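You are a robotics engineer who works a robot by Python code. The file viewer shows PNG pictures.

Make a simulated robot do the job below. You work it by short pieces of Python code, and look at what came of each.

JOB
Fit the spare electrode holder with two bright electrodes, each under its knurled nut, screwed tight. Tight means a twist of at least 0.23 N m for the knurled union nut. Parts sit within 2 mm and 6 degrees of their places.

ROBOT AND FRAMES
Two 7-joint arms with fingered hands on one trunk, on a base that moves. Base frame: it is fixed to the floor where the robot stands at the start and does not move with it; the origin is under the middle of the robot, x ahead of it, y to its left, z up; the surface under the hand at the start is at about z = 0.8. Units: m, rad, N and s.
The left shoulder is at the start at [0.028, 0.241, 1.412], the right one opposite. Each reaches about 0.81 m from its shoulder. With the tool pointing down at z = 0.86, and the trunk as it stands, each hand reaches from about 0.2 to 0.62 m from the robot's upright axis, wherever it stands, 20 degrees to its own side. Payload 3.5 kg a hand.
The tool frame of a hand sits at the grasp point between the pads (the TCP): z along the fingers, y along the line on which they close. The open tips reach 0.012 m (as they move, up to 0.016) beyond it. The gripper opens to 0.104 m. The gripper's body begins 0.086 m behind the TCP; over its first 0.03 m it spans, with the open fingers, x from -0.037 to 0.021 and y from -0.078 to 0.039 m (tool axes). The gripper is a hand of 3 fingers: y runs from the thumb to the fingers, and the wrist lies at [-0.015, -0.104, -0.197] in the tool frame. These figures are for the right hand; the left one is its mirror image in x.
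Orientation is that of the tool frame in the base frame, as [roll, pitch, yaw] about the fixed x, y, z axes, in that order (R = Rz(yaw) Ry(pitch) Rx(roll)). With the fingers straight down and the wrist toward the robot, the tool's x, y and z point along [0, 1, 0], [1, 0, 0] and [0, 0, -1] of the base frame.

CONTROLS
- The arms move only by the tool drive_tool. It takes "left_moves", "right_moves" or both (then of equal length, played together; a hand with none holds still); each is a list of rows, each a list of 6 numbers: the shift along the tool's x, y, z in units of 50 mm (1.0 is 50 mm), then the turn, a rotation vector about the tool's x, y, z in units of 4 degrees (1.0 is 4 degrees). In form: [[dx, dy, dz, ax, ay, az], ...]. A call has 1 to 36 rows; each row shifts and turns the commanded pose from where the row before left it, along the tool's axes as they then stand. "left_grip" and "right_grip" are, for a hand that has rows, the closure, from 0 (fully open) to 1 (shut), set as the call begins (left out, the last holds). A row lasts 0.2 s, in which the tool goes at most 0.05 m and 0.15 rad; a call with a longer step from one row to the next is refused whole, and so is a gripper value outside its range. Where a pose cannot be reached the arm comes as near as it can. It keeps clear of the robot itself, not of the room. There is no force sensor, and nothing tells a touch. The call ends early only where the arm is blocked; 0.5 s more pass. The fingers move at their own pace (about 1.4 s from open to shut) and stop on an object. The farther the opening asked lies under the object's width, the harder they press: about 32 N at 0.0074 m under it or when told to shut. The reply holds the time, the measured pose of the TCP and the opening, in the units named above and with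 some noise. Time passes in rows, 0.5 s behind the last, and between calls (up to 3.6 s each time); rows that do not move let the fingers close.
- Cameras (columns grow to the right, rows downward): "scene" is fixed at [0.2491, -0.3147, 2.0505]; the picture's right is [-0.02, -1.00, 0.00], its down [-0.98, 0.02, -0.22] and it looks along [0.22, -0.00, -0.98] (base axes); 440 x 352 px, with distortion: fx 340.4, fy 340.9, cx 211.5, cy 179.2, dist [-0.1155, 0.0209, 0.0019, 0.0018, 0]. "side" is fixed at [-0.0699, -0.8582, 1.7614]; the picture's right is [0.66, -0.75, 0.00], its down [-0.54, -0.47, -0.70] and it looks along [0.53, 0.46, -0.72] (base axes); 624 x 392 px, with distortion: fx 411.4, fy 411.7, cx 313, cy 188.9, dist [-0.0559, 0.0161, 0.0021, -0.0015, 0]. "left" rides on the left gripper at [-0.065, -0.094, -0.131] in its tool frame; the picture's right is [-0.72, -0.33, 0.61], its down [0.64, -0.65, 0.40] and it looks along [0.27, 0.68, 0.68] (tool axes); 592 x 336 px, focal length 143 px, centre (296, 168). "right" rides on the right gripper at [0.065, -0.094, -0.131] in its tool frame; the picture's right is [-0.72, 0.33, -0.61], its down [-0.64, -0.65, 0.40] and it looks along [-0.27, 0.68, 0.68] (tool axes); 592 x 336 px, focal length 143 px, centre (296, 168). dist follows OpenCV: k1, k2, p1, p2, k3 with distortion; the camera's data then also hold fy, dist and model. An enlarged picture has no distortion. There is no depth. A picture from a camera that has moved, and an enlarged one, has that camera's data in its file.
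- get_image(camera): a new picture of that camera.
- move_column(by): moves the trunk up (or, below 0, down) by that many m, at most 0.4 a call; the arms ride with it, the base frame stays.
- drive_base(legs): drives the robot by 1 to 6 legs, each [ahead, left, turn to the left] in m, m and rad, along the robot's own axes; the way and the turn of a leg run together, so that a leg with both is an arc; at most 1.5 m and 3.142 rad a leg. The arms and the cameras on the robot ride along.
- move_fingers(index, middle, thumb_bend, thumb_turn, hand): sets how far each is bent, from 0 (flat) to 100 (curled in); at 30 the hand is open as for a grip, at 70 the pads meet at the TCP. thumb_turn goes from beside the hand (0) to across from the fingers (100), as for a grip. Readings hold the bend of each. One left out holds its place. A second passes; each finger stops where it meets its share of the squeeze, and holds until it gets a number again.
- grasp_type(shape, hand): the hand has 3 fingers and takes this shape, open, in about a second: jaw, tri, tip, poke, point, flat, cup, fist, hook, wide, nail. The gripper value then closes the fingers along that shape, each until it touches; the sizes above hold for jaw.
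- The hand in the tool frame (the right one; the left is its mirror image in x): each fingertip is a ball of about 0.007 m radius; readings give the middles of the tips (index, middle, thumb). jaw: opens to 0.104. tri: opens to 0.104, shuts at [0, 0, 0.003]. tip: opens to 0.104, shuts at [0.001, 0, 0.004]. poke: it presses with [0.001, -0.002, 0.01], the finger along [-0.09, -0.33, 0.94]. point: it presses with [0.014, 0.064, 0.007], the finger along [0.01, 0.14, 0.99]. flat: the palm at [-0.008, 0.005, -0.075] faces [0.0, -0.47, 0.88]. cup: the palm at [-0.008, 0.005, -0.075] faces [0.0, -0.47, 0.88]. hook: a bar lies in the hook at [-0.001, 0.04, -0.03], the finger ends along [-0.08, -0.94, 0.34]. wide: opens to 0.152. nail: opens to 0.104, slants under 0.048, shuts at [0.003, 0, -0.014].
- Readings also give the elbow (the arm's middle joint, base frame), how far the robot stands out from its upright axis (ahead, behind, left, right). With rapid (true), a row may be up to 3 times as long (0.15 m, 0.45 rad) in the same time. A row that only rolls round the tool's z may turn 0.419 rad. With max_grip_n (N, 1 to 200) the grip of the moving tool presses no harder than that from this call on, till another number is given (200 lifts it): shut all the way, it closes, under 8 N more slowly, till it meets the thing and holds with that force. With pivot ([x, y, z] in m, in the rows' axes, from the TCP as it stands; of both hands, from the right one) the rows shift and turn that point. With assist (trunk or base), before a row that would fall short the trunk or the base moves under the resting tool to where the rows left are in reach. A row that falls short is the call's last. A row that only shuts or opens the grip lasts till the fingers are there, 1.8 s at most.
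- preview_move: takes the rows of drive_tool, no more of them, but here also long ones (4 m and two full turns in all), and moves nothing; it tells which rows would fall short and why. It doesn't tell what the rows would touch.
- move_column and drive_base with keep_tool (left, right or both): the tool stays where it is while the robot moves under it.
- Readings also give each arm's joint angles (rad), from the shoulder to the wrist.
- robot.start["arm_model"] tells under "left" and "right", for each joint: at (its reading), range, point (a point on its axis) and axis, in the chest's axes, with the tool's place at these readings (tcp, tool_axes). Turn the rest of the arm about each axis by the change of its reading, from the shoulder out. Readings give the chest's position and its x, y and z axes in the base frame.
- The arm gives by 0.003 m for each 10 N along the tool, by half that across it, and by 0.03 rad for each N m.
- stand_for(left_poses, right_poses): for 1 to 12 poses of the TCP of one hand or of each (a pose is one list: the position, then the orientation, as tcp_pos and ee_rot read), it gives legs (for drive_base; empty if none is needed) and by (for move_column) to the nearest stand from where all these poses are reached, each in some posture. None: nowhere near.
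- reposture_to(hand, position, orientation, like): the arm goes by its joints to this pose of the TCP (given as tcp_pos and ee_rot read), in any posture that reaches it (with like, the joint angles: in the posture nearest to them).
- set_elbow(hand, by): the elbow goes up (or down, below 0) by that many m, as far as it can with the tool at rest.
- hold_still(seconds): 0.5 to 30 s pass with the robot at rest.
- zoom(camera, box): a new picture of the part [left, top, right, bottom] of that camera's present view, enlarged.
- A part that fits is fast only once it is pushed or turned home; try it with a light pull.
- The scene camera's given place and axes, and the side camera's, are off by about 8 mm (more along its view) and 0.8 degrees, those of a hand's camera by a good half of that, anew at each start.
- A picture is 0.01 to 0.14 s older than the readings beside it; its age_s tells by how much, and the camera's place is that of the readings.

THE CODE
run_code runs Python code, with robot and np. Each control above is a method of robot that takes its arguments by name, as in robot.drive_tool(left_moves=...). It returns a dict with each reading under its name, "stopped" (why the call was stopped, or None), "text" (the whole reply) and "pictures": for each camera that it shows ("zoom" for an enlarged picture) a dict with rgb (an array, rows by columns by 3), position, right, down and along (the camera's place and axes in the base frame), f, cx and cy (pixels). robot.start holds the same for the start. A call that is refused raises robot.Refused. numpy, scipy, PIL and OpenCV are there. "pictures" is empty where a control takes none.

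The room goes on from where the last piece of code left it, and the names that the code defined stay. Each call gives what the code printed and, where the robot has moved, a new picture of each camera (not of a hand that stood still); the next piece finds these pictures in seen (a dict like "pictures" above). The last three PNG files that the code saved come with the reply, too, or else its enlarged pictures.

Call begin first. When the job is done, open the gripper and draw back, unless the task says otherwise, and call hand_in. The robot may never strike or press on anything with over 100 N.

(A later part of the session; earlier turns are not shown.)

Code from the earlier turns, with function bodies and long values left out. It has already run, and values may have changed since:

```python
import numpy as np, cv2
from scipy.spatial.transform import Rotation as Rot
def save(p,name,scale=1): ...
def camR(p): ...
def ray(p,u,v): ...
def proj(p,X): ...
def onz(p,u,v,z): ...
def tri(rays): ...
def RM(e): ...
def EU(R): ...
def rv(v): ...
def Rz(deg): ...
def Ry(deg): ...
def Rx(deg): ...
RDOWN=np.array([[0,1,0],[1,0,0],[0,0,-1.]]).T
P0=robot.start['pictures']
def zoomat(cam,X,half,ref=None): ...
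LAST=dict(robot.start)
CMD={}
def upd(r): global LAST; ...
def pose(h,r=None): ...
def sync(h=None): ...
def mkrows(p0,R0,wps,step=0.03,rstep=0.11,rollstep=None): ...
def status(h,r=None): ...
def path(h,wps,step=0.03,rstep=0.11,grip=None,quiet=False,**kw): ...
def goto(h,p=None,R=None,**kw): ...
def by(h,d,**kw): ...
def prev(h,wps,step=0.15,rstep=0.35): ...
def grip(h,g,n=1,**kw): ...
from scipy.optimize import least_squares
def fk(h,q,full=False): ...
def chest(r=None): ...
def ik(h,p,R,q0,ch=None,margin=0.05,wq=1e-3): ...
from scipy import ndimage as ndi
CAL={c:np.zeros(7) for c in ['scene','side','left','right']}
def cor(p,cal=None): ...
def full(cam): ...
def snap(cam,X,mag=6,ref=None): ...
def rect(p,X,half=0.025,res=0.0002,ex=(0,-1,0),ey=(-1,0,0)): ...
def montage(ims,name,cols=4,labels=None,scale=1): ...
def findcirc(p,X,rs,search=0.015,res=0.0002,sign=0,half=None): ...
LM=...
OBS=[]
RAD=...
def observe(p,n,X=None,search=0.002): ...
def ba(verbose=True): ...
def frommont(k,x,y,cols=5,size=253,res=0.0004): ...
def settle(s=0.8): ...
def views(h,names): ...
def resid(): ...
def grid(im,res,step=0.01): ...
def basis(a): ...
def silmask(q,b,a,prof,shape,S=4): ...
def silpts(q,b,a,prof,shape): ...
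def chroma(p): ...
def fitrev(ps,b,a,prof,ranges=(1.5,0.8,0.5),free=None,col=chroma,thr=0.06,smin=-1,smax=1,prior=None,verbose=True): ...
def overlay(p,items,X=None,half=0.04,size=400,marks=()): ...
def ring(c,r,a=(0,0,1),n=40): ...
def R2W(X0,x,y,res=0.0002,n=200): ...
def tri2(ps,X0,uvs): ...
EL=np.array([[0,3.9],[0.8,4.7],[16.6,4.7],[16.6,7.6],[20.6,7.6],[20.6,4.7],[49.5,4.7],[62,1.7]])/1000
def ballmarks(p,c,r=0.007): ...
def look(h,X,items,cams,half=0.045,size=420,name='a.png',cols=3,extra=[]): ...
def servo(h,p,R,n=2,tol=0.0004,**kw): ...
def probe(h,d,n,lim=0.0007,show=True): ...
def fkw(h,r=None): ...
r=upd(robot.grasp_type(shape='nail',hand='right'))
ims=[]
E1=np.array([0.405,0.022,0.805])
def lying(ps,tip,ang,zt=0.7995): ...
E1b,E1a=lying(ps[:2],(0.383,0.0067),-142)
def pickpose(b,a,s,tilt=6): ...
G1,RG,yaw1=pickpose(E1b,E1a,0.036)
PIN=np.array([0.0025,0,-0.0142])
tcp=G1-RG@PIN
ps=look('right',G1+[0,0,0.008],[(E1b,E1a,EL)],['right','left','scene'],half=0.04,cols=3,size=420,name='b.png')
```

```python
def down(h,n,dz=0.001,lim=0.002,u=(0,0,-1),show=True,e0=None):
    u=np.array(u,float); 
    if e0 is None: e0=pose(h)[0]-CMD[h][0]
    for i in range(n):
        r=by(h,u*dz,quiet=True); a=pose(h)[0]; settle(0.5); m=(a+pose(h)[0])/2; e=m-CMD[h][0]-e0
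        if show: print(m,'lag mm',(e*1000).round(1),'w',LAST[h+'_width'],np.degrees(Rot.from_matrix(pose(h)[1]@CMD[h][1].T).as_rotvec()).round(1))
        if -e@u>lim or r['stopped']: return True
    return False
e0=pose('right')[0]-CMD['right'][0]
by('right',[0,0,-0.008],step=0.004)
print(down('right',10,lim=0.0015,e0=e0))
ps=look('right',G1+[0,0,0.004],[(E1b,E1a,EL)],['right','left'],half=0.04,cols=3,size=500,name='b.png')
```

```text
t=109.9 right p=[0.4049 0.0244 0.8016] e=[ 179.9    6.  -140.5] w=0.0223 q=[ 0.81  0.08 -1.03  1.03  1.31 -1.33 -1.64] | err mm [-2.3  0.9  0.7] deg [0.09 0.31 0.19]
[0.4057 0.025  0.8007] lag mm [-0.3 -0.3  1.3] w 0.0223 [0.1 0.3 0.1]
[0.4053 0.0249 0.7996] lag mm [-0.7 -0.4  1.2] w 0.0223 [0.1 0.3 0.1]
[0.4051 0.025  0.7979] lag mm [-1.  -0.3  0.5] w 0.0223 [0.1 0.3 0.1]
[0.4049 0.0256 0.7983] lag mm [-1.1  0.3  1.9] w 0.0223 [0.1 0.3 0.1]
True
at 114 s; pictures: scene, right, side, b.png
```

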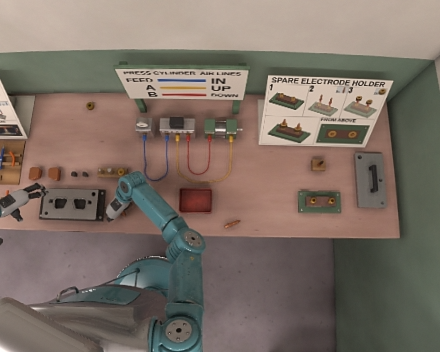

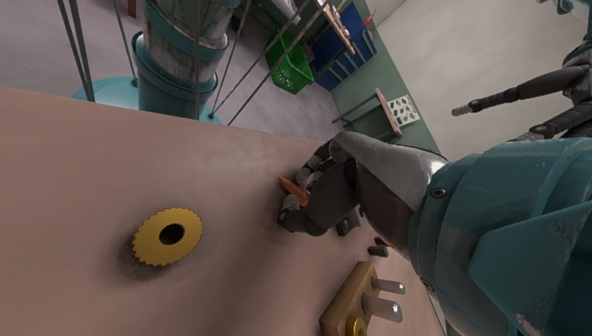

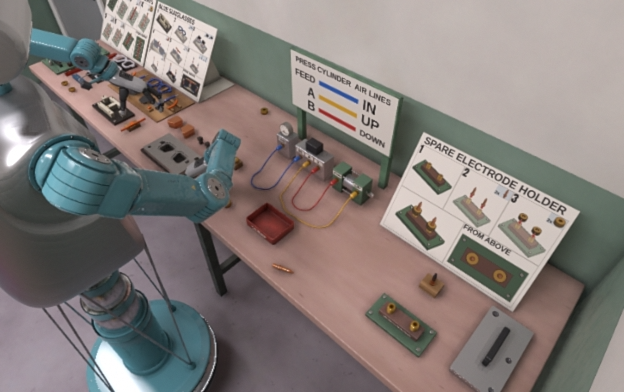

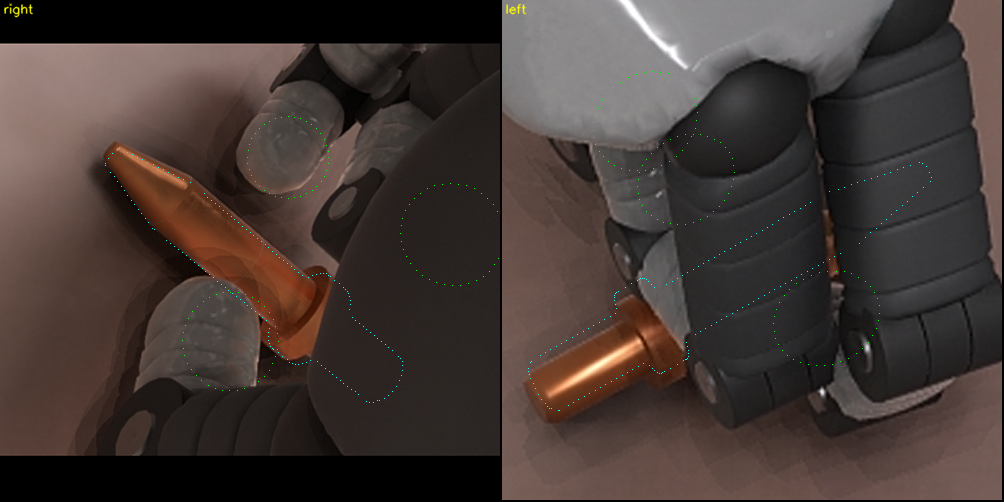

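```python
print(down('right',6,lim=0.003,e0=e0)); print(LAST['right_fingertips'])
ps=look('right',G1+[0,0,0.004],[(E1b,E1a,EL)],['right','left'],half=0.04,cols=3,size=500,name='b.png')
```

```text
[0.4052 0.0238 0.7967] lag mm [-0.8 -1.5  1.3] w 0.0223 [0.1 0.3 0.1]
[0.4059 0.0238 0.7948] lag mm [-0.1 -1.5  0.4] w 0.0223 [0.1 0.3 0.1]
[0.4051 0.0239 0.7949] lag mm [-1.  -1.4  1.5] w 0.0224 [0.1 0.3 0.1]
[0.4057 0.0246 0.7937] lag mm [-0.3 -0.7  1.3] w 0.0221 [0.1 0.3 0.2]
[0.4058 0.0251 0.793 ] lag mm [-0.2 -0.2  1.6] w 0.0225 [0.3 0.4 0.1]
[0.4044 0.0249 0.7934] lag mm [-1.6 -0.4  3. ] w 0.0231 [0.3 0.4 0.2]
True
[[0.0019, 0.0177, -0.0135], [-0.0084, -0.0035, -0.047], [0.0006, -0.0186, -0.0155]]
at 120 s; pictures: scene, right, side, b.png
```

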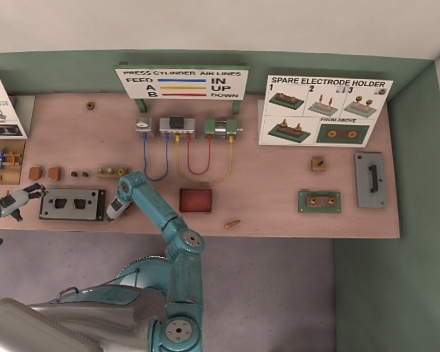

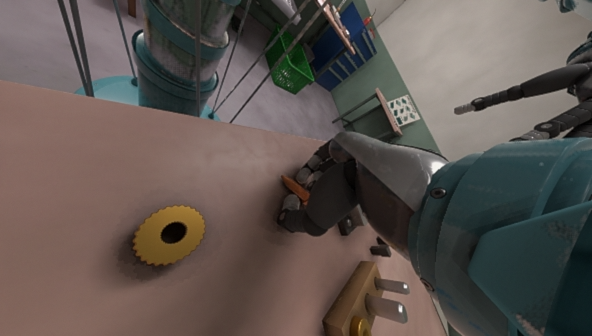

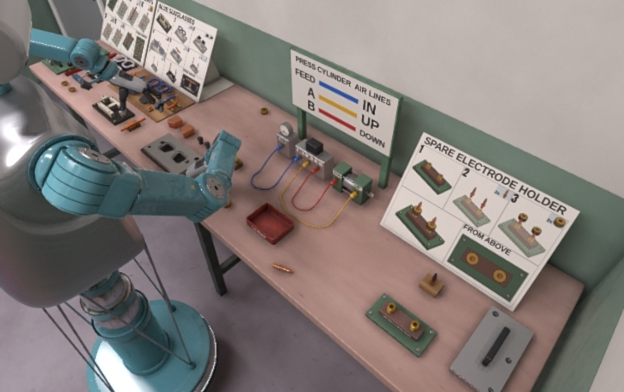

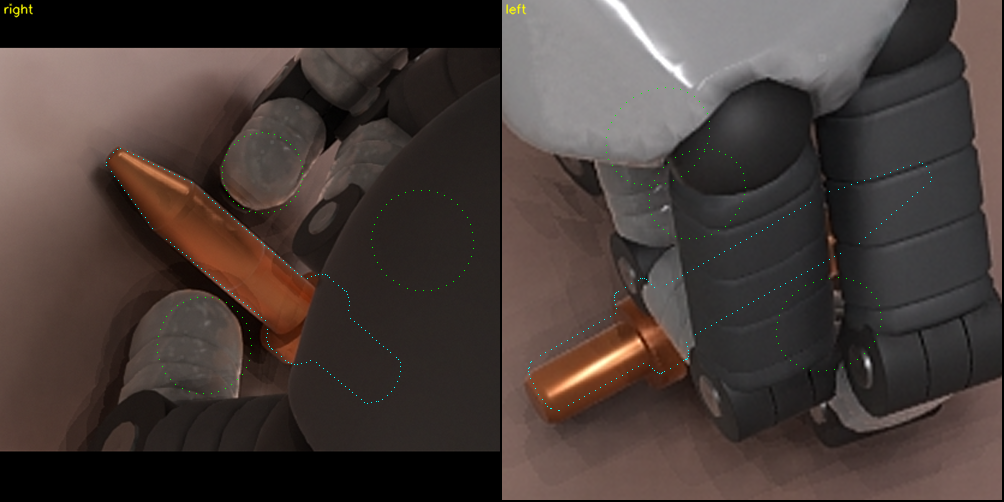

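```python
grip('right',1.0,n=1,max_grip_n=5); settle(1.0); status('right'); print(LAST['right_fingertips'])
pa=snap('right',G1+[0,0,0.004])
by('right',[0,0,0.012],step=0.006); settle(1.0); status('right'); print(LAST['right_fingertips'])
ps=look('right',G1+[0,0,0.012],[(E1b+[0,0,0.009],E1a,EL)],['right','left'],half=0.04,cols=3,size=500,name='b.png')
save(pa,'a.png')
```

```text
t=120.4 right p=[0.4045 0.0251 0.7932] e=[ 179.6    6.1 -140.7] w=0.0139 q=[ 0.8   0.06 -1.03  0.99  1.31 -1.32 -1.68] | err mm [-2.7  1.6  2.3] deg [0.34 0.36 0.1 ]
  tips [[0.0036, 0.012, -0.0136], [-0.0084, -0.0035, -0.047], [0.0021, -0.0143, -0.0153]] bend [74.0, 93.0, 50.0, 100.0]
t=121.5 right p=[0.4046 0.0253 0.7933] e=[ 179.6    6.1 -140.7] w=0.0066 q=[ 0.8   0.06 -1.02  0.99  1.31 -1.32 -1.68] | err mm [-2.6  1.8  2.4] deg [0.34 0.36 0.1 ]
[[0.0035, 0.0073, -0.0138], [-0.0093, -0.0042, -0.0531], [0.0033, -0.0121, -0.016]]
t=122.3 right p=[0.4048 0.0255 0.8046] e=[ 179.7    6.  -140.8] w=0.0059 q=[ 0.8   0.08 -1.02  1.04  1.3  -1.34 -1.64] | err mm [-2.4  2.   1.7] deg [ 0.14  0.42 -0.02]
t=123.3 right p=[0.4048 0.0255 0.8045] e=[ 179.7    6.  -140.8] w=0.0059 q=[ 0.8   0.08 -1.02  1.04  1.31 -1.34 -1.64] | err mm [-2.4  2.   1.6] deg [ 0.14  0.42 -0.02]
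[[0.0035, 0.0073, -0.0138], [-0.0095, -0.0029, -0.0558], [0.0036, -0.0116, -0.0151]]
at 123 s; pictures: scene, right, side, b.png, a.png
```

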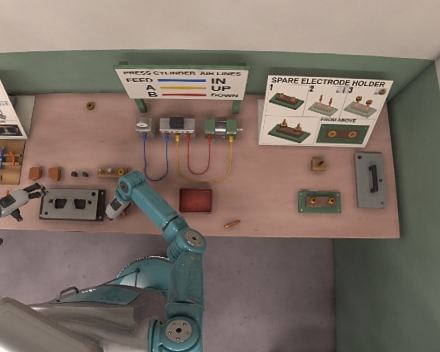

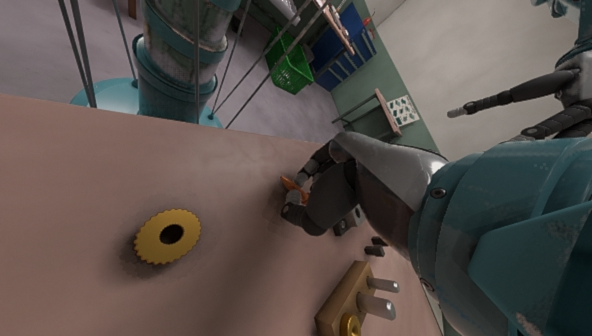

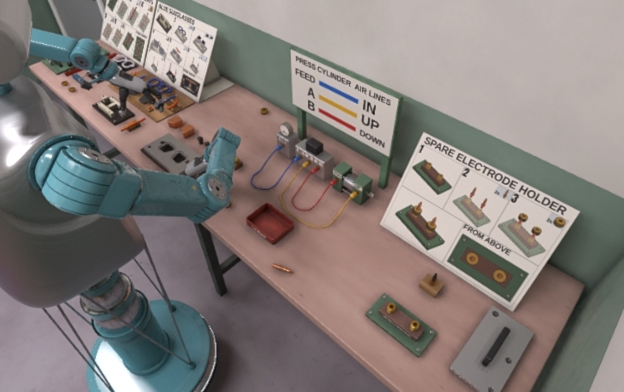

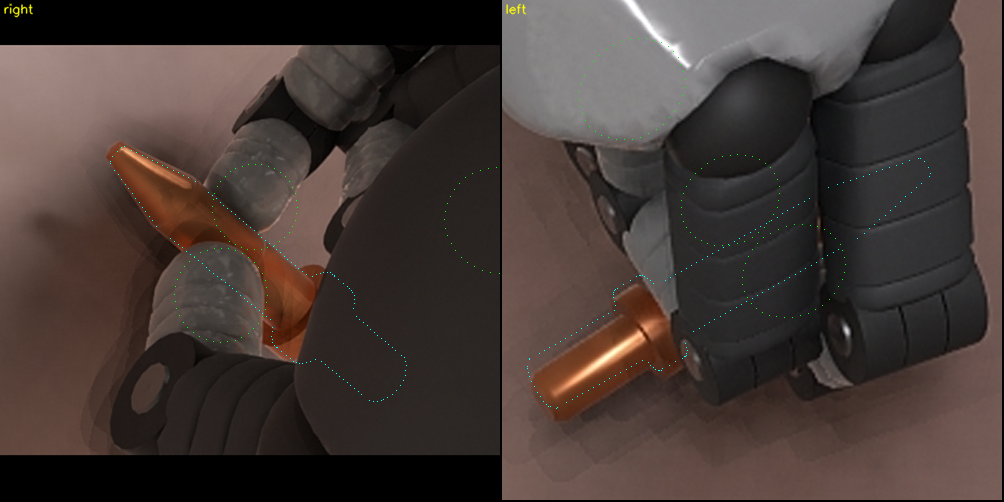

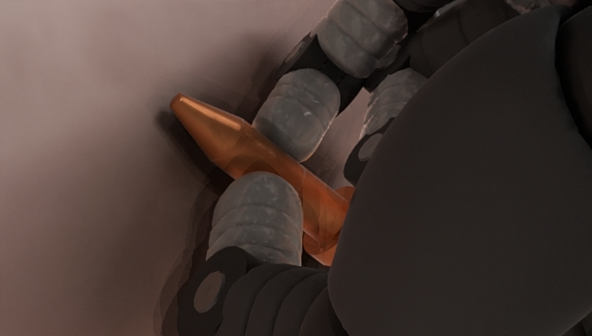

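```python
pa=snap('right',G1+[0,0,0.012])
grip('right',1.0,n=4,max_grip_n=10); settle(1.5); status('right')
pb=snap('right',G1+[0,0,0.012])
montage([pa['rgb'],pb['rgb']],'a.png',2)
```

```text
t=124.2 right p=[0.4048 0.0255 0.8045] e=[ 179.7    6.  -140.8] w=0.005 q=[ 0.8   0.08 -1.02  1.04  1.31 -1.34 -1.64] | err mm [-2.4  2.   1.6] deg [ 0.14  0.42 -0.02]
  tips [[0.0035, 0.0073, -0.0138], [-0.0086, -0.002, -0.0575], [0.0021, -0.0119, -0.0162]] bend [75.0, 100.0, 50.0, 100.0]
t=125.7 right p=[0.4048 0.0255 0.8045] e=[ 179.7    6.  -140.8] w=0.005 q=[ 0.8   0.08 -1.02  1.04  1.31 -1.34 -1.64] | err mm [-2.4  2.   1.6] deg [ 0.14  0.42 -0.02]
at 126 s; pictures: scene, side, a.png
```

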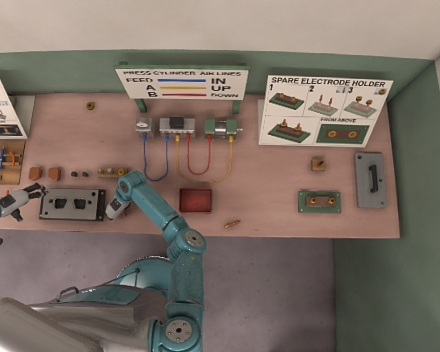

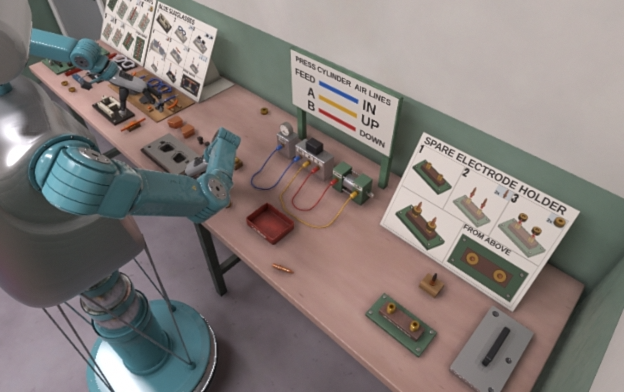

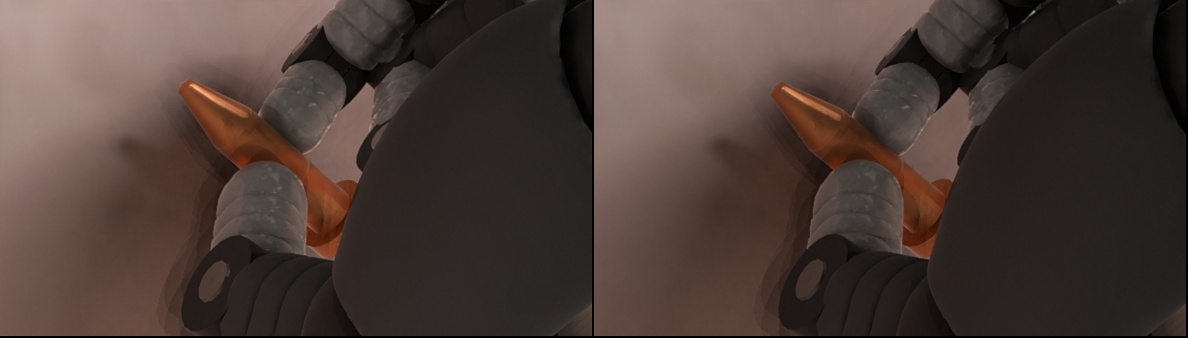

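```python
REF_IN=pb
by('right',[0,0,0.06],step=0.008)
path('right',[([0.42,-0.08,0.89],Rz(80)@RDOWN),([0.42,-0.2,0.90],Rz(0)@RDOWN)],step=0.02,rstep=0.08); settle()
print(LAST['stands out'],LAST['right_elbow'])
Psc=dict(P0['scene'],cam='scene'); Psd=dict(P0['side'],cam='side')
print('wall',[onz(cor(Psc),*uv,0) for uv in [(335,245),(335,300),(335,335)]])
def Rins(psi,pitch=0): # tool x up, z toward heading psi, pitched down
    return Rz(psi)@Ry(pitch)@np.array([[0,0,1],[0,-1,0],[1,0,0.]]).T
cp,cR=chest()
for bx,by_ in [(0,-0.42),(-0.05,-0.42),(-0.05,-0.38)]:
    ch=(cp+[bx,by_,0],cR)
    for psi in (-10,10,28):
        for S in ('sockL','sockR'):
            R=Rins(psi); tcp=LM[S]+[0,0,0.021]-R@PIN
            q,e=ik('right',tcp,R,[0,0.3,0,1.5,0,0,0],ch); pts=ch[0]+fk('right',q,True)[2]@cR.T
            print(bx,by_,psi,S,q.round(2),round(e,3),'elbow',pts[3].round(2),'wrist',pts[6].round(3))
```

```text
t=127.8 right p=[0.4059 0.0247 0.8643] e=[ 179.7    6.  -140.8] w=0.005 q=[ 0.85  0.13 -0.99  1.25  1.32 -1.44 -1.47] | err mm [-1.3  1.2  1.4] deg [ 0.14  0.42 -0.02]
t=134.0 right p=[ 0.4179 -0.1995  0.9037] e=[-179.8   -0.1   90.4] w=0.0048 q=[ 0.2   0.52 -0.47  2.19  0.17 -1.48  0.65] | err mm [-2.1  0.5  3.7] deg [0.11 0.21 0.36]
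[0.471, 0.24, 0.6, 0.452] [0.1063, -0.3789, 1.0101]
wall [array([ 0.2809, -1.0554,  0.    ]), array([-0.0393, -1.0327,  0.    ]), array([-0.2377, -1.0207,  0.    ])]
0 -0.42 -10 sockL [-0.12 -0.22 -0.09  1.36  1.07  1.01  0.45] 0.0 elbow [ 0.02 -0.59  0.98] wrist [ 0.303 -0.588  0.853]
0 -0.42 -10 sockR [-0.12 -0.3   0.22  1.44  0.83  0.73  0.61] 0.0 elbow [ 0.02 -0.58  0.98] wrist [ 0.3   -0.656  0.853]
0 -0.42 10 sockL [-0.24 -0.11 -0.04  1.52  0.88  0.63  0.67] 0.0 elbow [-0.02 -0.63  0.98] wrist [ 0.278 -0.637  0.853]
0 -0.42 10 sockR [-0.24 -0.09  0.16  1.53  0.69  0.47  0.9 ] 0.0 elbow [-0.02 -0.64  0.98] wrist [ 0.276 -0.705  0.853]
0 -0.42 28 sockL [-0.28  0.12 -0.08  1.56  0.67  0.45  1.04] 0.0 elbow [-0.03 -0.69  0.98] wrist [ 0.271 -0.685  0.853]
0 -0.42 28 sockR [-0.29  0.28 -0.04  1.52  0.69  0.46  1.19] 0.0 elbow [-0.03 -0.74  0.99] wrist [ 0.269 -0.753  0.853]
-0.05 -0.42 -10 sockL [ 0.05 -0.22 -0.07  1.2   1.09  1.02  0.44] 0.0 elbow [ 0.02 -0.59  0.98] wrist [ 0.303 -0.588  0.853]
-0.05 -0.42 -10 sockR [ 0.05 -0.28  0.25  1.28  0.84  0.75  0.58] 0.0 elbow [ 0.02 -0.58  0.98] wrist [ 0.3   -0.656  0.853]
-0.05 -0.42 10 sockL [-0.09 -0.12 -0.01  1.39  0.89  0.61  0.64] 0.0 elbow [-0.02 -0.62  0.97] wrist [ 0.278 -0.637  0.853]
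-0.05 -0.42 10 sockR [-0.09 -0.09  0.18  1.41  0.68  0.45  0.88] 0.0 elbow [-0.02 -0.64  0.97] wrist [ 0.276 -0.705  0.853]
-0.05 -0.42 28 sockL [-0.13  0.1  -0.07  1.44  0.66  0.41  1.03] 0.0 elbow [-0.04 -0.69  0.97] wrist [ 0.271 -0.685  0.853]
-0.05 -0.42 28 sockR [-0.13  0.27 -0.06  1.4   0.69  0.42  1.18] 0.0 elbow [-0.03 -0.74  0.98] wrist [ 0.269 -0.753  0.853]
-0.05 -0.38 -10 sockL [ 0.04 -0.27  0.13  1.25  0.93  0.85  0.51] 0.0 elbow [ 0.02 -0.55  0.98] wrist [ 0.303 -0.588  0.853]
-0.05 -0.38 -10 sockR [ 0.07 -0.26  0.37  1.3   0.76  0.64  0.66] 0.0 elbow [ 0.02 -0.55  0.98] wrist [ 0.3   -0.656  0.853]
-0.05 -0.38 10 sockL [-0.08 -0.15  0.16  1.4   0.66  0.48  0.84] 0.0 elbow [-0.02 -0.58  0.97] wrist [ 0.278 -0.637  0.853]
-0.05 -0.38 10 sockR [-0.08 -0.01  0.21  1.39  0.7   0.42  0.94] 0.0 elbow [-0.02 -0.63  0.97] wrist [ 0.276 -0.705  0.853]
-0.05 -0.38 28 sockL [-0.13  0.2  -0.06  1.42  0.68  0.41  1.12] 0.0 elbow [-0.03 -0.68  0.98] wrist [ 0.271 -0.685  0.853]
-0.05 -0.38 28 sockR [-0.12  0.36 -0.06  1.35  0.69  0.44  1.29] 0.0 elbow [-0.03 -0.73  0.99] wrist [ 0.269 -0.753  0.853]
at 135 s; pictures: scene, right, side
```

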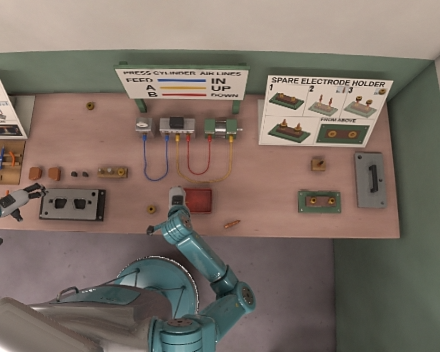

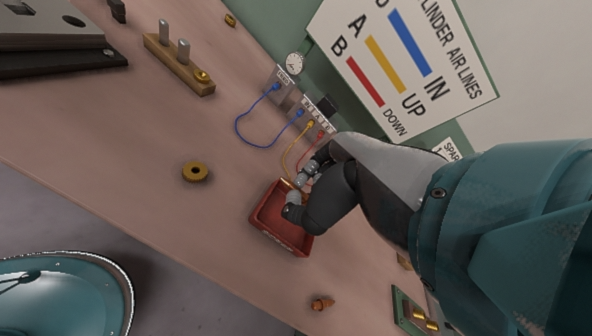

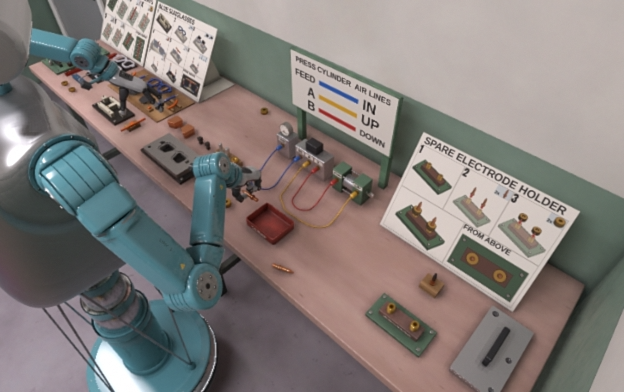

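```python
by('right',[0.02,0,0.02],step=0.02)
r=upd(robot.drive_base(legs=[[-0.04,-0.38,0]])); settle(1.0); print(LAST['text']); sync()
```

```text
t=135.5 right p=[ 0.4403 -0.1988  0.9228] e=[-179.8   -0.1   90.4] w=0.0048 q=[ 0.3   0.5  -0.46  2.15  0.21 -1.53  0.63] | err mm [0.3 1.2 2.8] deg [0.11 0.21 0.36]
time_s: 139.0
left_tcp_pos: [0.3597, -0.1139, 0.9994]
left_ee_rot: [3.14, 0.0, 0.877]
left_width: 0.099
left_shape: jaw
left_bend: [30.0, 30.0, 33.0, 98.0]
left_fingertips: [[-0.0059, 0.0591, 0.0026], [0.0116, 0.0592, 0.0044], [0.0, -0.0588, 0.0018]]
left_joint angles: [1.897, 1.367, -2.142, 2.22, 1.243, -0.646, 0.264]
left_elbow: [0.094, 0.1471, 1.2797]
right_tcp_pos: [0.4022, -0.5797, 0.9234]
right_ee_rot: [-3.137, -0.001, 1.583]
right_width: 0.0048
right_shape: nail
right_bend: [75.0, 100.0, 50.0, 100.0]
right_fingertips: [[0.0042, 0.0071, -0.0139], [-0.0095, -0.0024, -0.0582], [0.0029, -0.012, -0.0149]]
right_joint angles: [0.293, 0.499, -0.463, 2.15, 0.209, -1.532, 0.627]
right_elbow: [0.0942, -0.7587, 1.016]
trunk travel left (down, up): [-0.369, 0.385]
robot x, y, heading: [-0.0391, -0.3867, 0.006]
stands out: [0.492, 0.24, 0.6, 0.445]
chest position: [-0.0105, -0.3836, 1.2746]
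chest axes: [[0.9969, 0.0055, -0.0787], [-0.0055, 1.0, 0.0], [0.0787, 0.0004, 0.9969]]
at 139 s; pictures: scene, right, left, side
```

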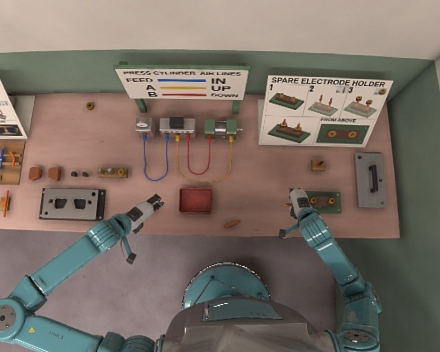

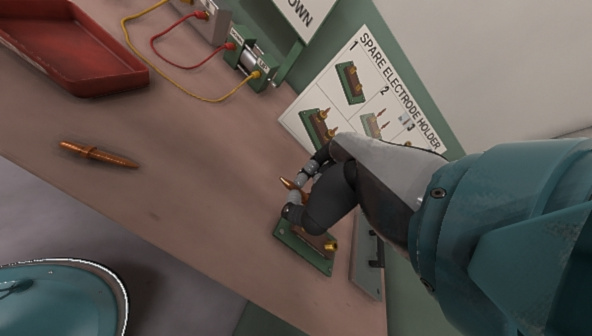

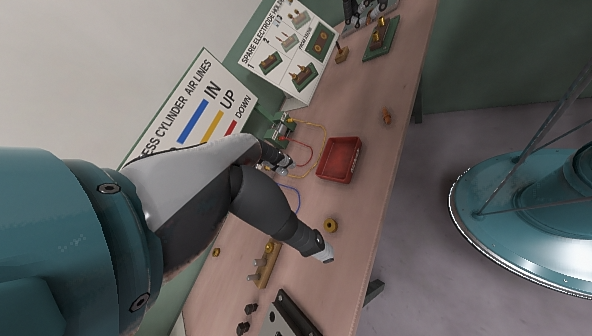

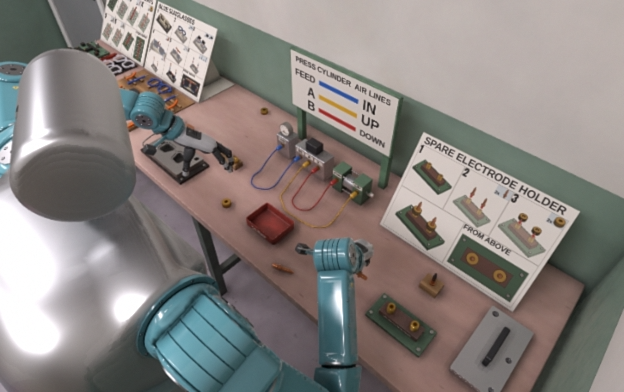

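```python
RI=Rins(20)
wr=[([0.43,-0.64,0.95],CMD['right'][1]),([0.44,-0.675,0.95],RI),([0.44,-0.675,0.87],RI)]
prev('right',wr)
wl=[([0.42,-0.30,0.95],Rz(-55)@RDOWN),([0.47,-0.47,0.88],Rz(-60)@RDOWN)]
prev('left',wl)
```

```text
right hand would fall short: row 7, 8 (row 7: the arm would meet the robot's body; short by 0.002 m and 0.105 rad; another posture of the arm reaches the last pose; with assist the robot looks for a place from which the rows are in reach)
right fingertips at the last pose, as now bent (base frame): [[0.429, -0.687, 0.874], [0.384, -0.694, 0.86], [0.422, -0.67, 0.873]]
every row is in reach
left fingertips at the last pose, as now bent (base frame): [[0.493, -0.523, 0.875], [0.508, -0.515, 0.874], [0.439, -0.418, 0.877]]
at 139 s; pictures: scene, side
```

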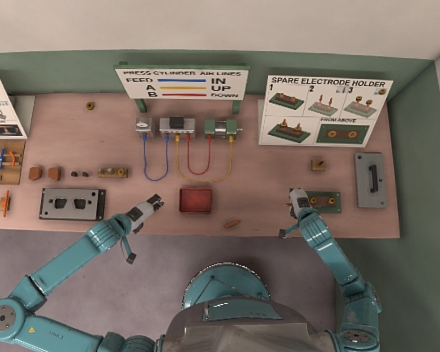

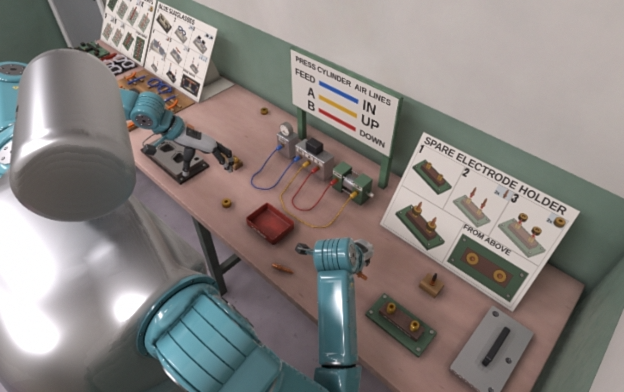

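```python
for psi,y in [(30,-0.70),(35,-0.75),(45,-0.75)]:
    RI=Rins(psi); print(psi,y)
    tL=LM['sockL']+[0,0,0.024]-RI@PIN
    prev('right',[([0.44,y,0.95],CMD['right'][1]),([0.44,y,0.95],RI),(tL+[0,0,0.05],RI),(tL,RI)],step=0.05,rstep=0.14)
```

```text
30 -0.7
every row is in reach
right fingertips at the last pose, as now bent (base frame): [[0.431, -0.689, 0.874], [0.388, -0.704, 0.861], [0.421, -0.673, 0.873]]
35 -0.75
every row is in reach
right fingertips at the last pose, as now bent (base frame): [[0.431, -0.689, 0.874], [0.389, -0.708, 0.861], [0.42, -0.674, 0.873]]
45 -0.75
every row is in reach
right fingertips at the last pose, as now bent (base frame): [[0.432, -0.688, 0.874], [0.394, -0.714, 0.861], [0.418, -0.676, 0.873]]
at 139 s; pictures: scene, side
```

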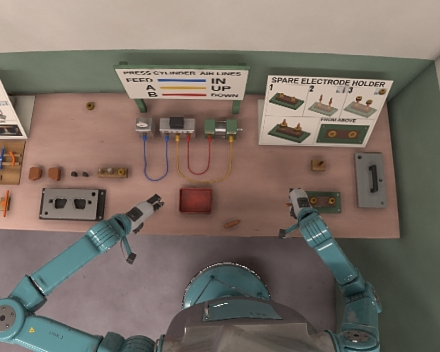

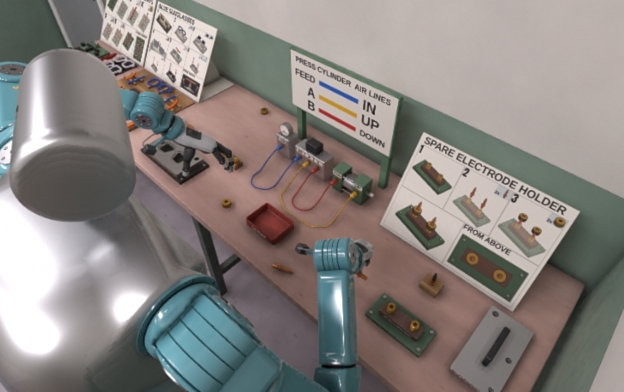

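```python
RI=Rins(30); tL=LM['sockL']+[0,0,0.036]-RI@PIN
path('right',[([0.44,-0.70,0.95],CMD['right'][1]),([0.44,-0.70,0.95],RI),(tL+[0,0,0.04],RI)],step=0.02,rstep=0.07)
path('left',[([0.42,-0.30,0.95],Rz(-55)@RDOWN),([0.47,-0.45,0.88],Rz(-60)@RDOWN)])
settle(1.0); status('right')
p,R=pose('right'); b0=p+R@(PIN+[-0.036,0,0]); a0=R[:,0]
ps=[snap(c,b0+a0*0.01,mag=m) for c,m in (('left',4),('side',6),('scene',6),('right',4))]
montage([overlay(q,[(b0,a0,EL)],X=b0+a0*0.01,half=0.06,size=500,marks=[ring(LM['sockL'],0.0052)]) for q in ps],'a.png',2)
```

```text
t=146.7 right p=[ 0.4403 -0.6773  0.921 ] e=[ 38.  -89.8 171.9] w=0.0042 q=[-0.23  0.25 -0.04  1.7   1.04  0.28  0.77] | err mm [ 0.7 -1.7 -1.8] deg [-0.03 -0.22 -0.13]
t=149.8 left p=[ 0.4683 -0.4506  0.8777] e=[180.   -0.1  30. ] w=0.099 q=[ 1.46  0.1  -2.    1.22  1.38 -0.45  0.23] | err mm [-1.7 -0.6 -2.3] deg [-0.   -0.07  0.02]
t=150.8 right p=[ 0.4404 -0.6773  0.9212] e=[ 50.9 -89.8 158.9] w=0.0045 q=[-0.23  0.25 -0.04  1.71  1.05  0.27  0.77] | err mm [ 0.8 -1.7 -1.6] deg [-0.06 -0.15 -0.13]
at 151 s; pictures: scene, right, left, side, a.png
```

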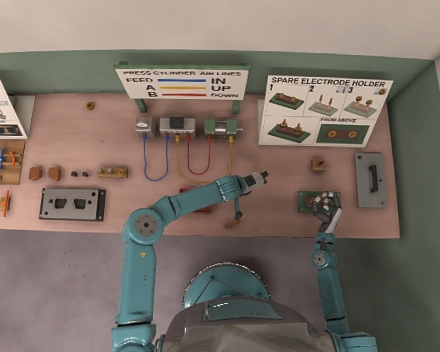

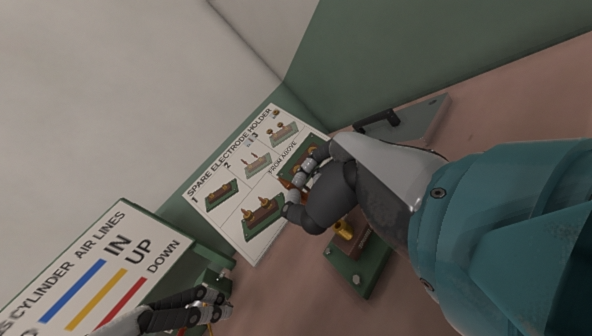

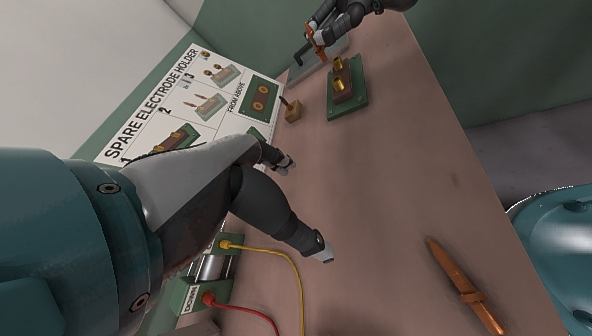

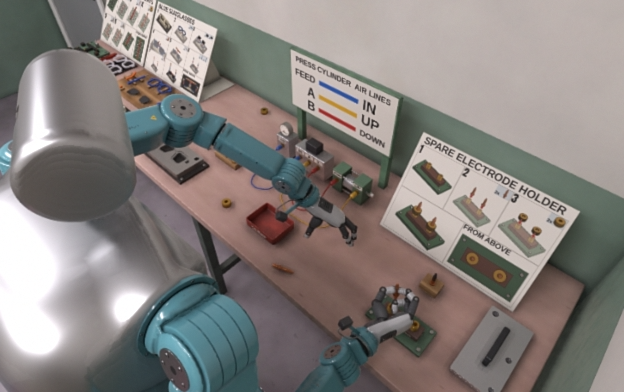

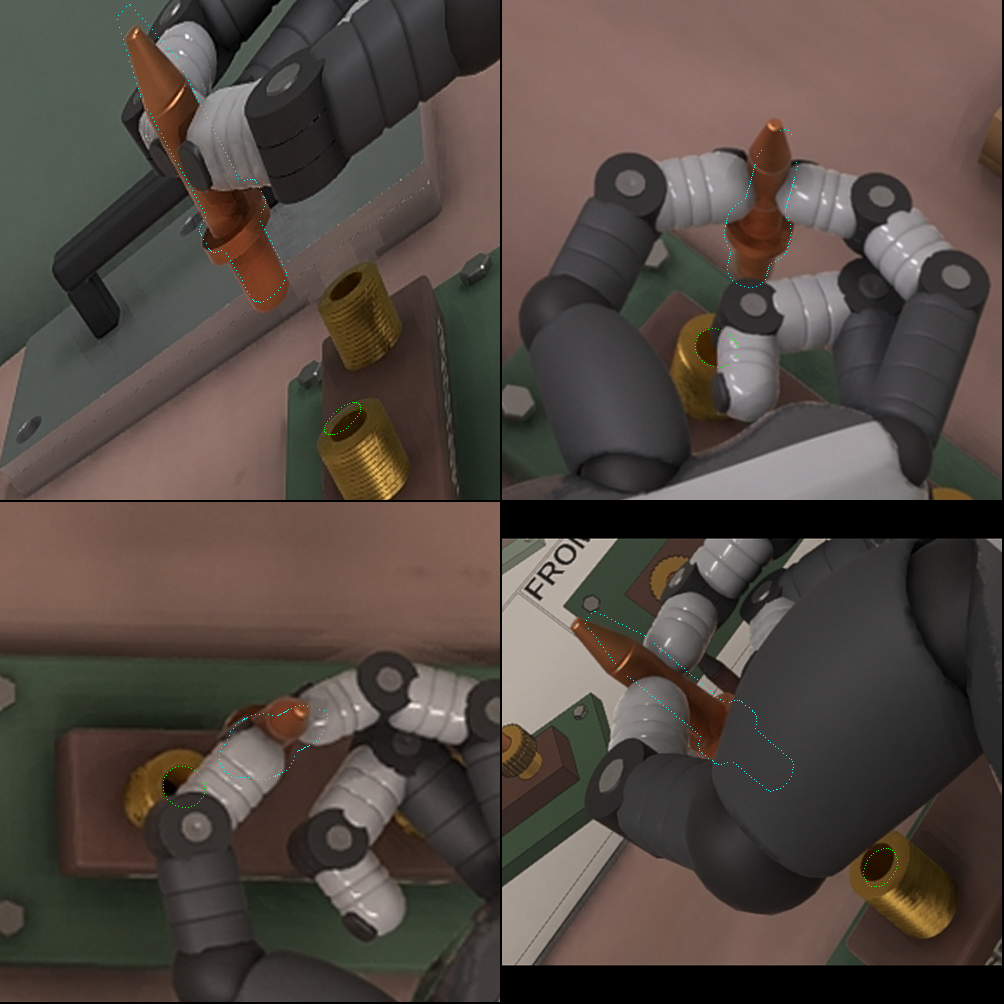

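```python
def copper(p):
    f=np.asarray(p['rgb']).astype(float); f=ndi.gaussian_filter(f,(0.6,0.6,0)); return (f[...,0]-f[...,1])/(f.sum(-1)+15)
def anchor(p,names,search=0.006,show=None,guess=None):
    d=[]
    for n in names:
        f=findcirc(p,LM[n]+(0 if guess is None else np.array(guess)),[RAD[n]],search=search,half=0.018); d.append(LM[n]-f['X'])
        if show is not None: show.append(f['im'])
    q=dict(p); q['position']=np.array(p['position'])+np.mean(d,0); print('anchor',p['cam'],(np.array(d)*1000).round(2).tolist()); return q
sh=[]
pl=anchor(ps[0],['sockL','sockR'],show=sh,guess=[0,0.004,0]); pr_=anchor(ps[3],['sockL'],show=sh,search=0.003)
def mon2W(q,X,half,size,x,y):
    qq=cor(q); c=proj(qq,X); hp=half*qq['f']/np.dot(X-qq['position'],qq['along']); k=size/(2*hp); return c+(np.array([x,y])-size/2)/k
Xc=b0+a0*0.01
tip,e=tri([ray(cor(q),*mon2W(o,Xc,0.06,500,*uv)) for q,o,uv in [(pl,ps[0],(135,31)),(ps[1],ps[1],(774-502,123)),(ps[2],ps[2],(302,711-502)),(pr_,ps[3],(576-502,624-502))]]); print(tip,e)
b,a,_=fitrev([pl,ps[1],ps[2],pr_],tip-a0*0.062,a0,EL,ranges=(2.5,1.5,1,0.6),col=copper,thr=0.05)
print('tilt deg',np.degrees(a[:2]),'in hand',R.T@(b-p),R.T@a)
montage([overlay(q,[(b,a,EL)],X=b+a*0.025,half=0.042,size=500,marks=[ring(LM['sockL'],0.0052)]) for q in [pl,ps[1],ps[2],pr_]],'a.png',2)
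montage(sh,'b.png',3)
```

```text
anchor left [[1.55, -4.6, 0.0], [1.75, -6.95, 0.0]]
anchor right [[-2.0, 0.8, 0.0]]
[ 0.4287 -0.6806  0.9494] [0.0019 0.0005 0.0007 0.0011]
fit b [ 0.4287 -0.6846  0.8879] a [-0.0002  0.0587  0.9983] n [114, 34, 5, 72] med mm 0.144
tilt deg [-0.0111  3.3622] in hand [-0.0333  0.0005 -0.0138] [ 0.9983 -0.0488  0.0308]
at 151 s; pictures: a.png, b.png
```

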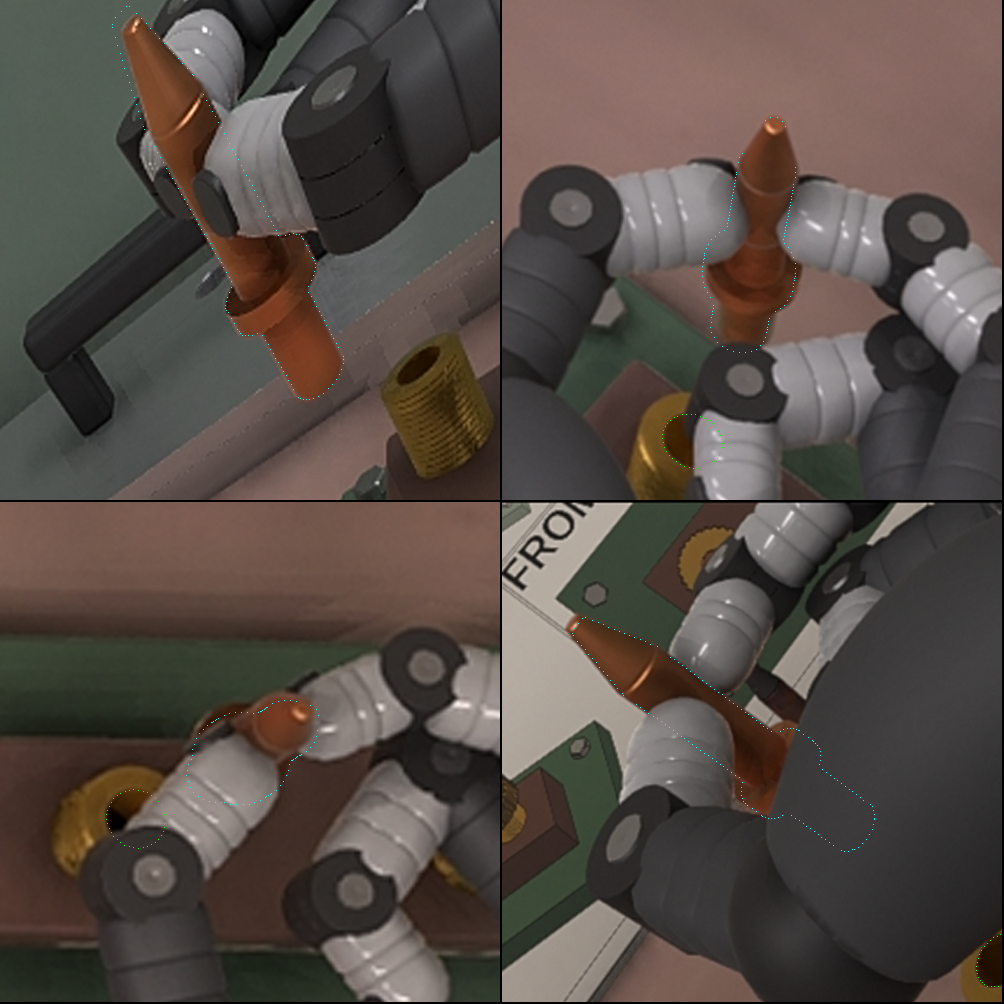

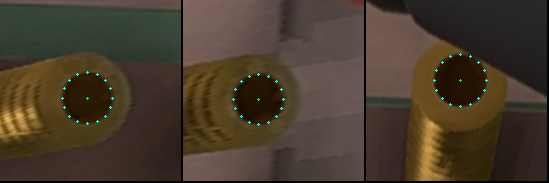

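```python
lib7=r'''
def gkey(p): return (p['cam'],)+tuple(np.round(p['position'],4))+tuple(np.round(p['along'],4))
NUI={}
def cor(p,cal=None,nui=None):
    if p.get('fixed'): return p
    d=(cal or CAL)[p['cam']]; R=camR(p); Rn=R@rv(d[:3]); q=dict(p)
    q['position']=np.array(p['position'])+R@d[3:6]
    n=(NUI if nui is None else nui).get(gkey(p))
    if n is not None: q['position']=q['position']+n[3:]; Rn=rv(n[:3])@Rn
    q['right'],q['down'],q['along']=Rn.T
    q['f']=p['f']*(1+d[6])
    if 'fy' in p: q['fy']=p['fy']*(1+d[6])
    q['fixed']=True
    return q
def ba(verbose=True):
    names=sorted({o['n'] for o in OBS}); cams=list(CAL); G=sorted({gkey(o['p']) for o in OBS if o['p']['cam'] in('left','right')}); k0=28+3*len(names)
    x0=np.r_[np.concatenate([CAL[c] for c in cams]),np.concatenate([LM[n] for n in names]),np.concatenate([NUI.get(g,np.zeros(6)) for g in G])]
    sig={c:np.r_[[0.010]*3,[0.006,0.006,0.012],0.0005] if c in('scene','side') else np.r_[[0.006]*3,[0.004,0.004,0.006],0.0005] for c in cams}
    sn=np.tile([0.0015]*3+[0.0007]*3,len(G))
    def un(x): return {c:x[7*i:7*i+7] for i,c in enumerate(cams)},{n:x[28+3*i:31+3*i] for i,n in enumerate(names)},{g:x[k0+6*i:k0+6*i+6] for i,g in enumerate(G)}
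    Rs=np.array([camR(o['p']) for o in OBS]); Ps=np.array([o['p']['position'] for o in OBS]); ci=np.array([cams.index(o['p']['cam']) for o in OBS]); li=np.array([names.index(o['n']) for o in OBS])
    gi=np.array([G.index(gkey(o['p'])) if gkey(o['p']) in G else len(G) for o in OBS]); xy=np.array([(o['uv']-[o['p']['cx'],o['p']['cy']])/o['p']['f'] for o in OBS])
    def res(x):
        C=x[:28].reshape(4,7)[ci]; L=x[28:k0].reshape(-1,3)[li]; N=np.r_[x[k0:],np.zeros(6)].reshape(-1,6)[gi]
        R=rv(N[:,:3])@Rs@rv(C[:,:3]); P=Ps+np.einsum('nij,nj->ni',Rs,C[:,3:6])+N[:,3:]
        c=np.einsum('nji,nj->ni',R,L-P); return (c[:,:2]/c[:,2:]*(1+C[:,6:7])-xy)*c[:,2:]**2/np.linalg.norm(c,axis=1,keepdims=True)
    w=np.array([0.00012 if o['n'] in('sockL','sockR') else 0.00025 for o in OBS])[:,None]
    def f(x): return np.r_[(res(x)/w).ravel(),x[:28]/np.concatenate([sig[c] for c in cams]),x[k0:]/sn]
    s=least_squares(f,x0,x_scale=0.001); cal,L,nu=un(s.x); CAL.update(cal); LM.update(L); NUI.update(nu)
    sd=np.sqrt(np.diag(np.linalg.pinv(s.jac.T@s.jac))); e=np.linalg.norm(res(s.x),axis=1)*1000
    if verbose:
        for i,c in enumerate(cams): print(c,np.degrees(cal[c][:3]).round(2),(cal[c][3:6]*1000).round(1),cal[c][6].round(4),'sd',(sd[7*i+3:7*i+6]*1000).round(1))
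        for i,n in enumerate(names): print(n,L[n],'sd mm',(sd[28+3*i:31+3*i]*1000).round(2))
        for g in G: print(g[:4],np.degrees(nu[g][:3]).round(2),(nu[g][3:]*1000).round(1))
    print('rms mm',np.sqrt((e**2).mean()).round(3),'worst',[(int(i),OBS[i]['p']['cam'],OBS[i]['n'],round(float(e[i]),2)) for i in np.argsort(-e)[:6]])
'''
open('lib7.py','w').write(lib7); exec(lib7)
n0=len(OBS)
observe(ps[0],'sockL',LM['sockL']+[-0.0015,0.0046,0]); observe(ps[0],'sockR',LM['sockR']+[-0.0017,0.007,0]); observe(ps[3],'sockL',LM['sockL']+[0.002,-0.0008,0])
ba(False)
pl2=snap('left',(LM['bLF']+LM['bLN'])/2,mag=5); pr2=snap('right',(LM['bLF']+LM['bLN'])/2,mag=4)
for q in (pl2,pr2):
    for n in ('bLF','bLN'): observe(q,n,search=0.003)
montage([o['im'] for o in OBS[n0:]]+[rect(pl2,(LM['bLF']+LM['bLN'])/2,0.05,0.0004),rect(pr2,(LM['bLF']+LM['bLN'])/2,0.05,0.0004)],'a.png',5)
ba()
```

```text
rms mm 0.106 worst [(28, 'left', 'stud2', 0.31), (27, 'left', 'stud', 0.28), (4, 'scene', 'stud', 0.21), (26, 'left', 'nut1', 0.15), (10, 'side', 'stud', 0.14), (17, 'scene', 'bLN', 0.14)]
scene [-0.09 -0.32 -0.47] [ 0.9  6.6 -7.5] -0.0 sd [3.6 4.  1.8]
side [-0.07  0.12 -0.02] [1.3 1.4 4.3] 0.0 sd [2.9 3.3 2.1]
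left [ 0.05 -0.13 -0.44] [-3.5 -2.8  1.1] 0.0 sd [1.2 1.1 0.9]
right [-0.04 -0.1   0.02] [ 3.   1.7 -7.1] -0.0 sd [0.9 0.9 0.8]
bLF [ 0.4573 -0.6477  0.8151] sd mm [0.72 0.69 0.8 ]
bLN [ 0.399  -0.6456  0.8151] sd mm [0.67 0.69 0.81]
bRF [ 0.4524 -0.788   0.8151] sd mm [0.82 0.89 0.91]
bRN [ 0.3942 -0.7859  0.8152] sd mm [0.84 0.89 1.08]
nut1 [ 0.4073 -0.0902  0.8166] sd mm [0.61 0.61 1.15]
nut2 [0.8274 0.1718 0.8187] sd mm [1.83 1.66 2.7 ]
sockL [ 0.4268 -0.6829  0.8498] sd mm [0.7  0.72 0.71]
sockR [ 0.4244 -0.751   0.8499] sd mm [0.76 0.81 0.73]
stud [0.548  0.062  0.8577] sd mm [0.84 0.8  1.4 ]
stud2 [0.5493 0.0982 0.8576] sd mm [0.88 0.87 1.45]
('left', np.float64(0.3093), np.float64(0.0292), np.float64(1.0604)) [-0.03  0.04  0.02] [-0.1 -0.  -0.4]
('left', np.float64(0.325), np.float64(-0.016), np.float64(1.1306)) [0.08 0.   0.01] [-0.1  0.8 -0. ]
('left', np.float64(0.3378), np.float64(-0.1286), np.float64(1.0502)) [-0.02 -0.05 -0.01] [ 0.7 -0.3  0.1]
('left', np.float64(0.3648), np.float64(-0.4006), np.float64(1.008)) [-0.02  0.02  0.03] [-0.  -0.3 -0. ]
('left', np.float64(0.449), np.float64(-0.0931), np.float64(1.0794)) [-0.02  0.03 -0.03] [-0.3 -0.5  0.4]
('right', np.float64(0.2788), np.float64(-0.6621), np.float64(0.9881)) [-0.02  0.01  0.01] [ 0.2 -0.  -0.3]
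('right', np.float64(0.3248), np.float64(-0.3555), np.float64(1.1332)) [ 0.04 -0.01 -0.02] [ 0.2  0.2 -0.1]
('right', np.float64(0.327), np.float64(-0.6045), np.float64(1.0899)) [0.   0.01 0.  ] [-0.5  0.5  0.5]
('right', np.float64(0.3978), np.float64(-0.5869), np.float64(1.0929)) [-0.03 -0.02  0.02] [ 0.2 -0.5  0.1]
('right', np.float64(0.5184), np.float64(-0.5858), np.float64(1.092)) [ 0.03  0.01 -0.01] [-0.1  0.2 -0.2]
rms mm 0.115 worst [(28, 'left', 'stud2', 0.31), (27, 'left', 'stud', 0.29), (46, 'left', 'bLF', 0.21), (4, 'scene', 'stud', 0.2), (16, 'scene', 'bLF', 0.19), (49, 'right', 'bLN', 0.19)]
at 151 s; pictures: a.png
```

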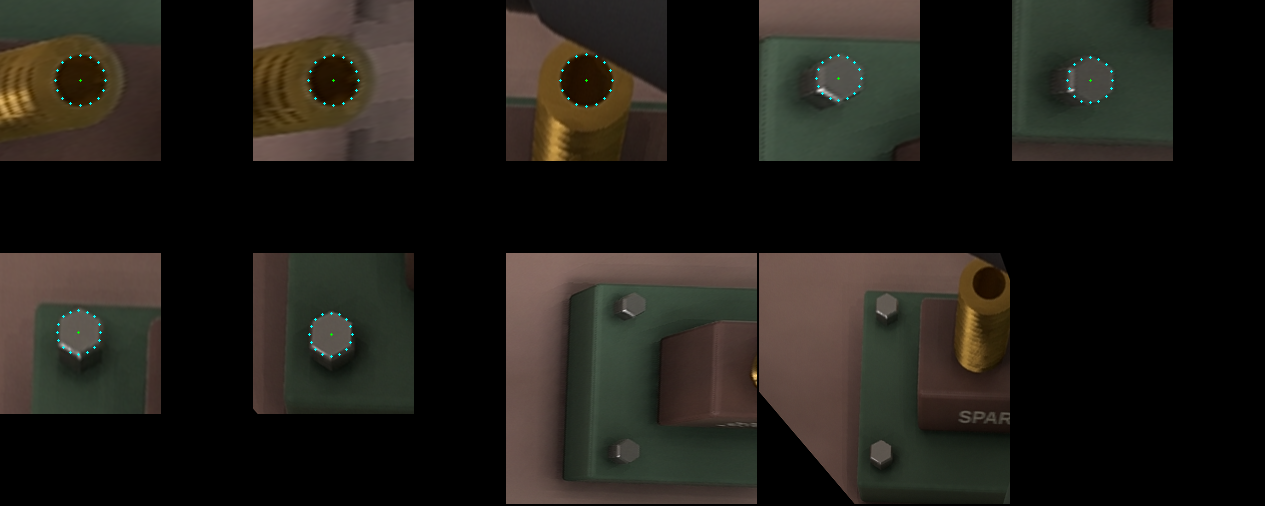

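```python
tip,e=tri([ray(cor(q),*uv) for q,uv in [(ps[0],proj(cor(ps[0]),tip))]+[(ps[1],proj(cor(ps[1]),tip))]])
b,a,_=fitrev(ps,b,a,EL,ranges=(3,2,1.5,1,0.6),col=copper,thr=0.05)
b,a,pr=fitrev(ps,b,a,EL,ranges=(1,0.6,0.5),col=copper,thr=0.05,free=[[(1,1),(2,1)],[(0,1)],[(2,0),(3,0)],[(4,0),(5,0)],[(3,1),(4,1)],[(5,1),(6,1)],[(6,0)],[(7,0)],[(7,1)]])
print((pr*1000).round(2).tolist())
print('tilt deg',np.degrees(a[:2]),'in hand',R.T@(b-p),R.T@a)
montage([overlay(q,[(b,a,pr)],X=b+a*0.03,half=0.042,size=600,marks=[ring(LM['sockL'],0.0052)]) for q in ps],'a.png',2)
```

```text
fit b [ 0.4291 -0.6852  0.8884] a [-0.0052  0.0663  0.9978] n [136, 49, 37, 82] med mm 0.122
fit b [ 0.4291 -0.6851  0.8885] a [-0.0042  0.0649  0.9979] n [139, 46, 38, 85] med mm 0.096
[[0.0, 4.0], [0.8, 4.66], [16.8, 4.66], [16.8, 7.71], [21.13, 7.71], [21.13, 4.64], [49.24, 4.64], [61.75, 1.53]]
tilt deg [-0.239   3.7169] in hand [-0.0327  0.0011 -0.0138] [ 0.998  -0.0562  0.0305]
at 151 s; pictures: a.png
```

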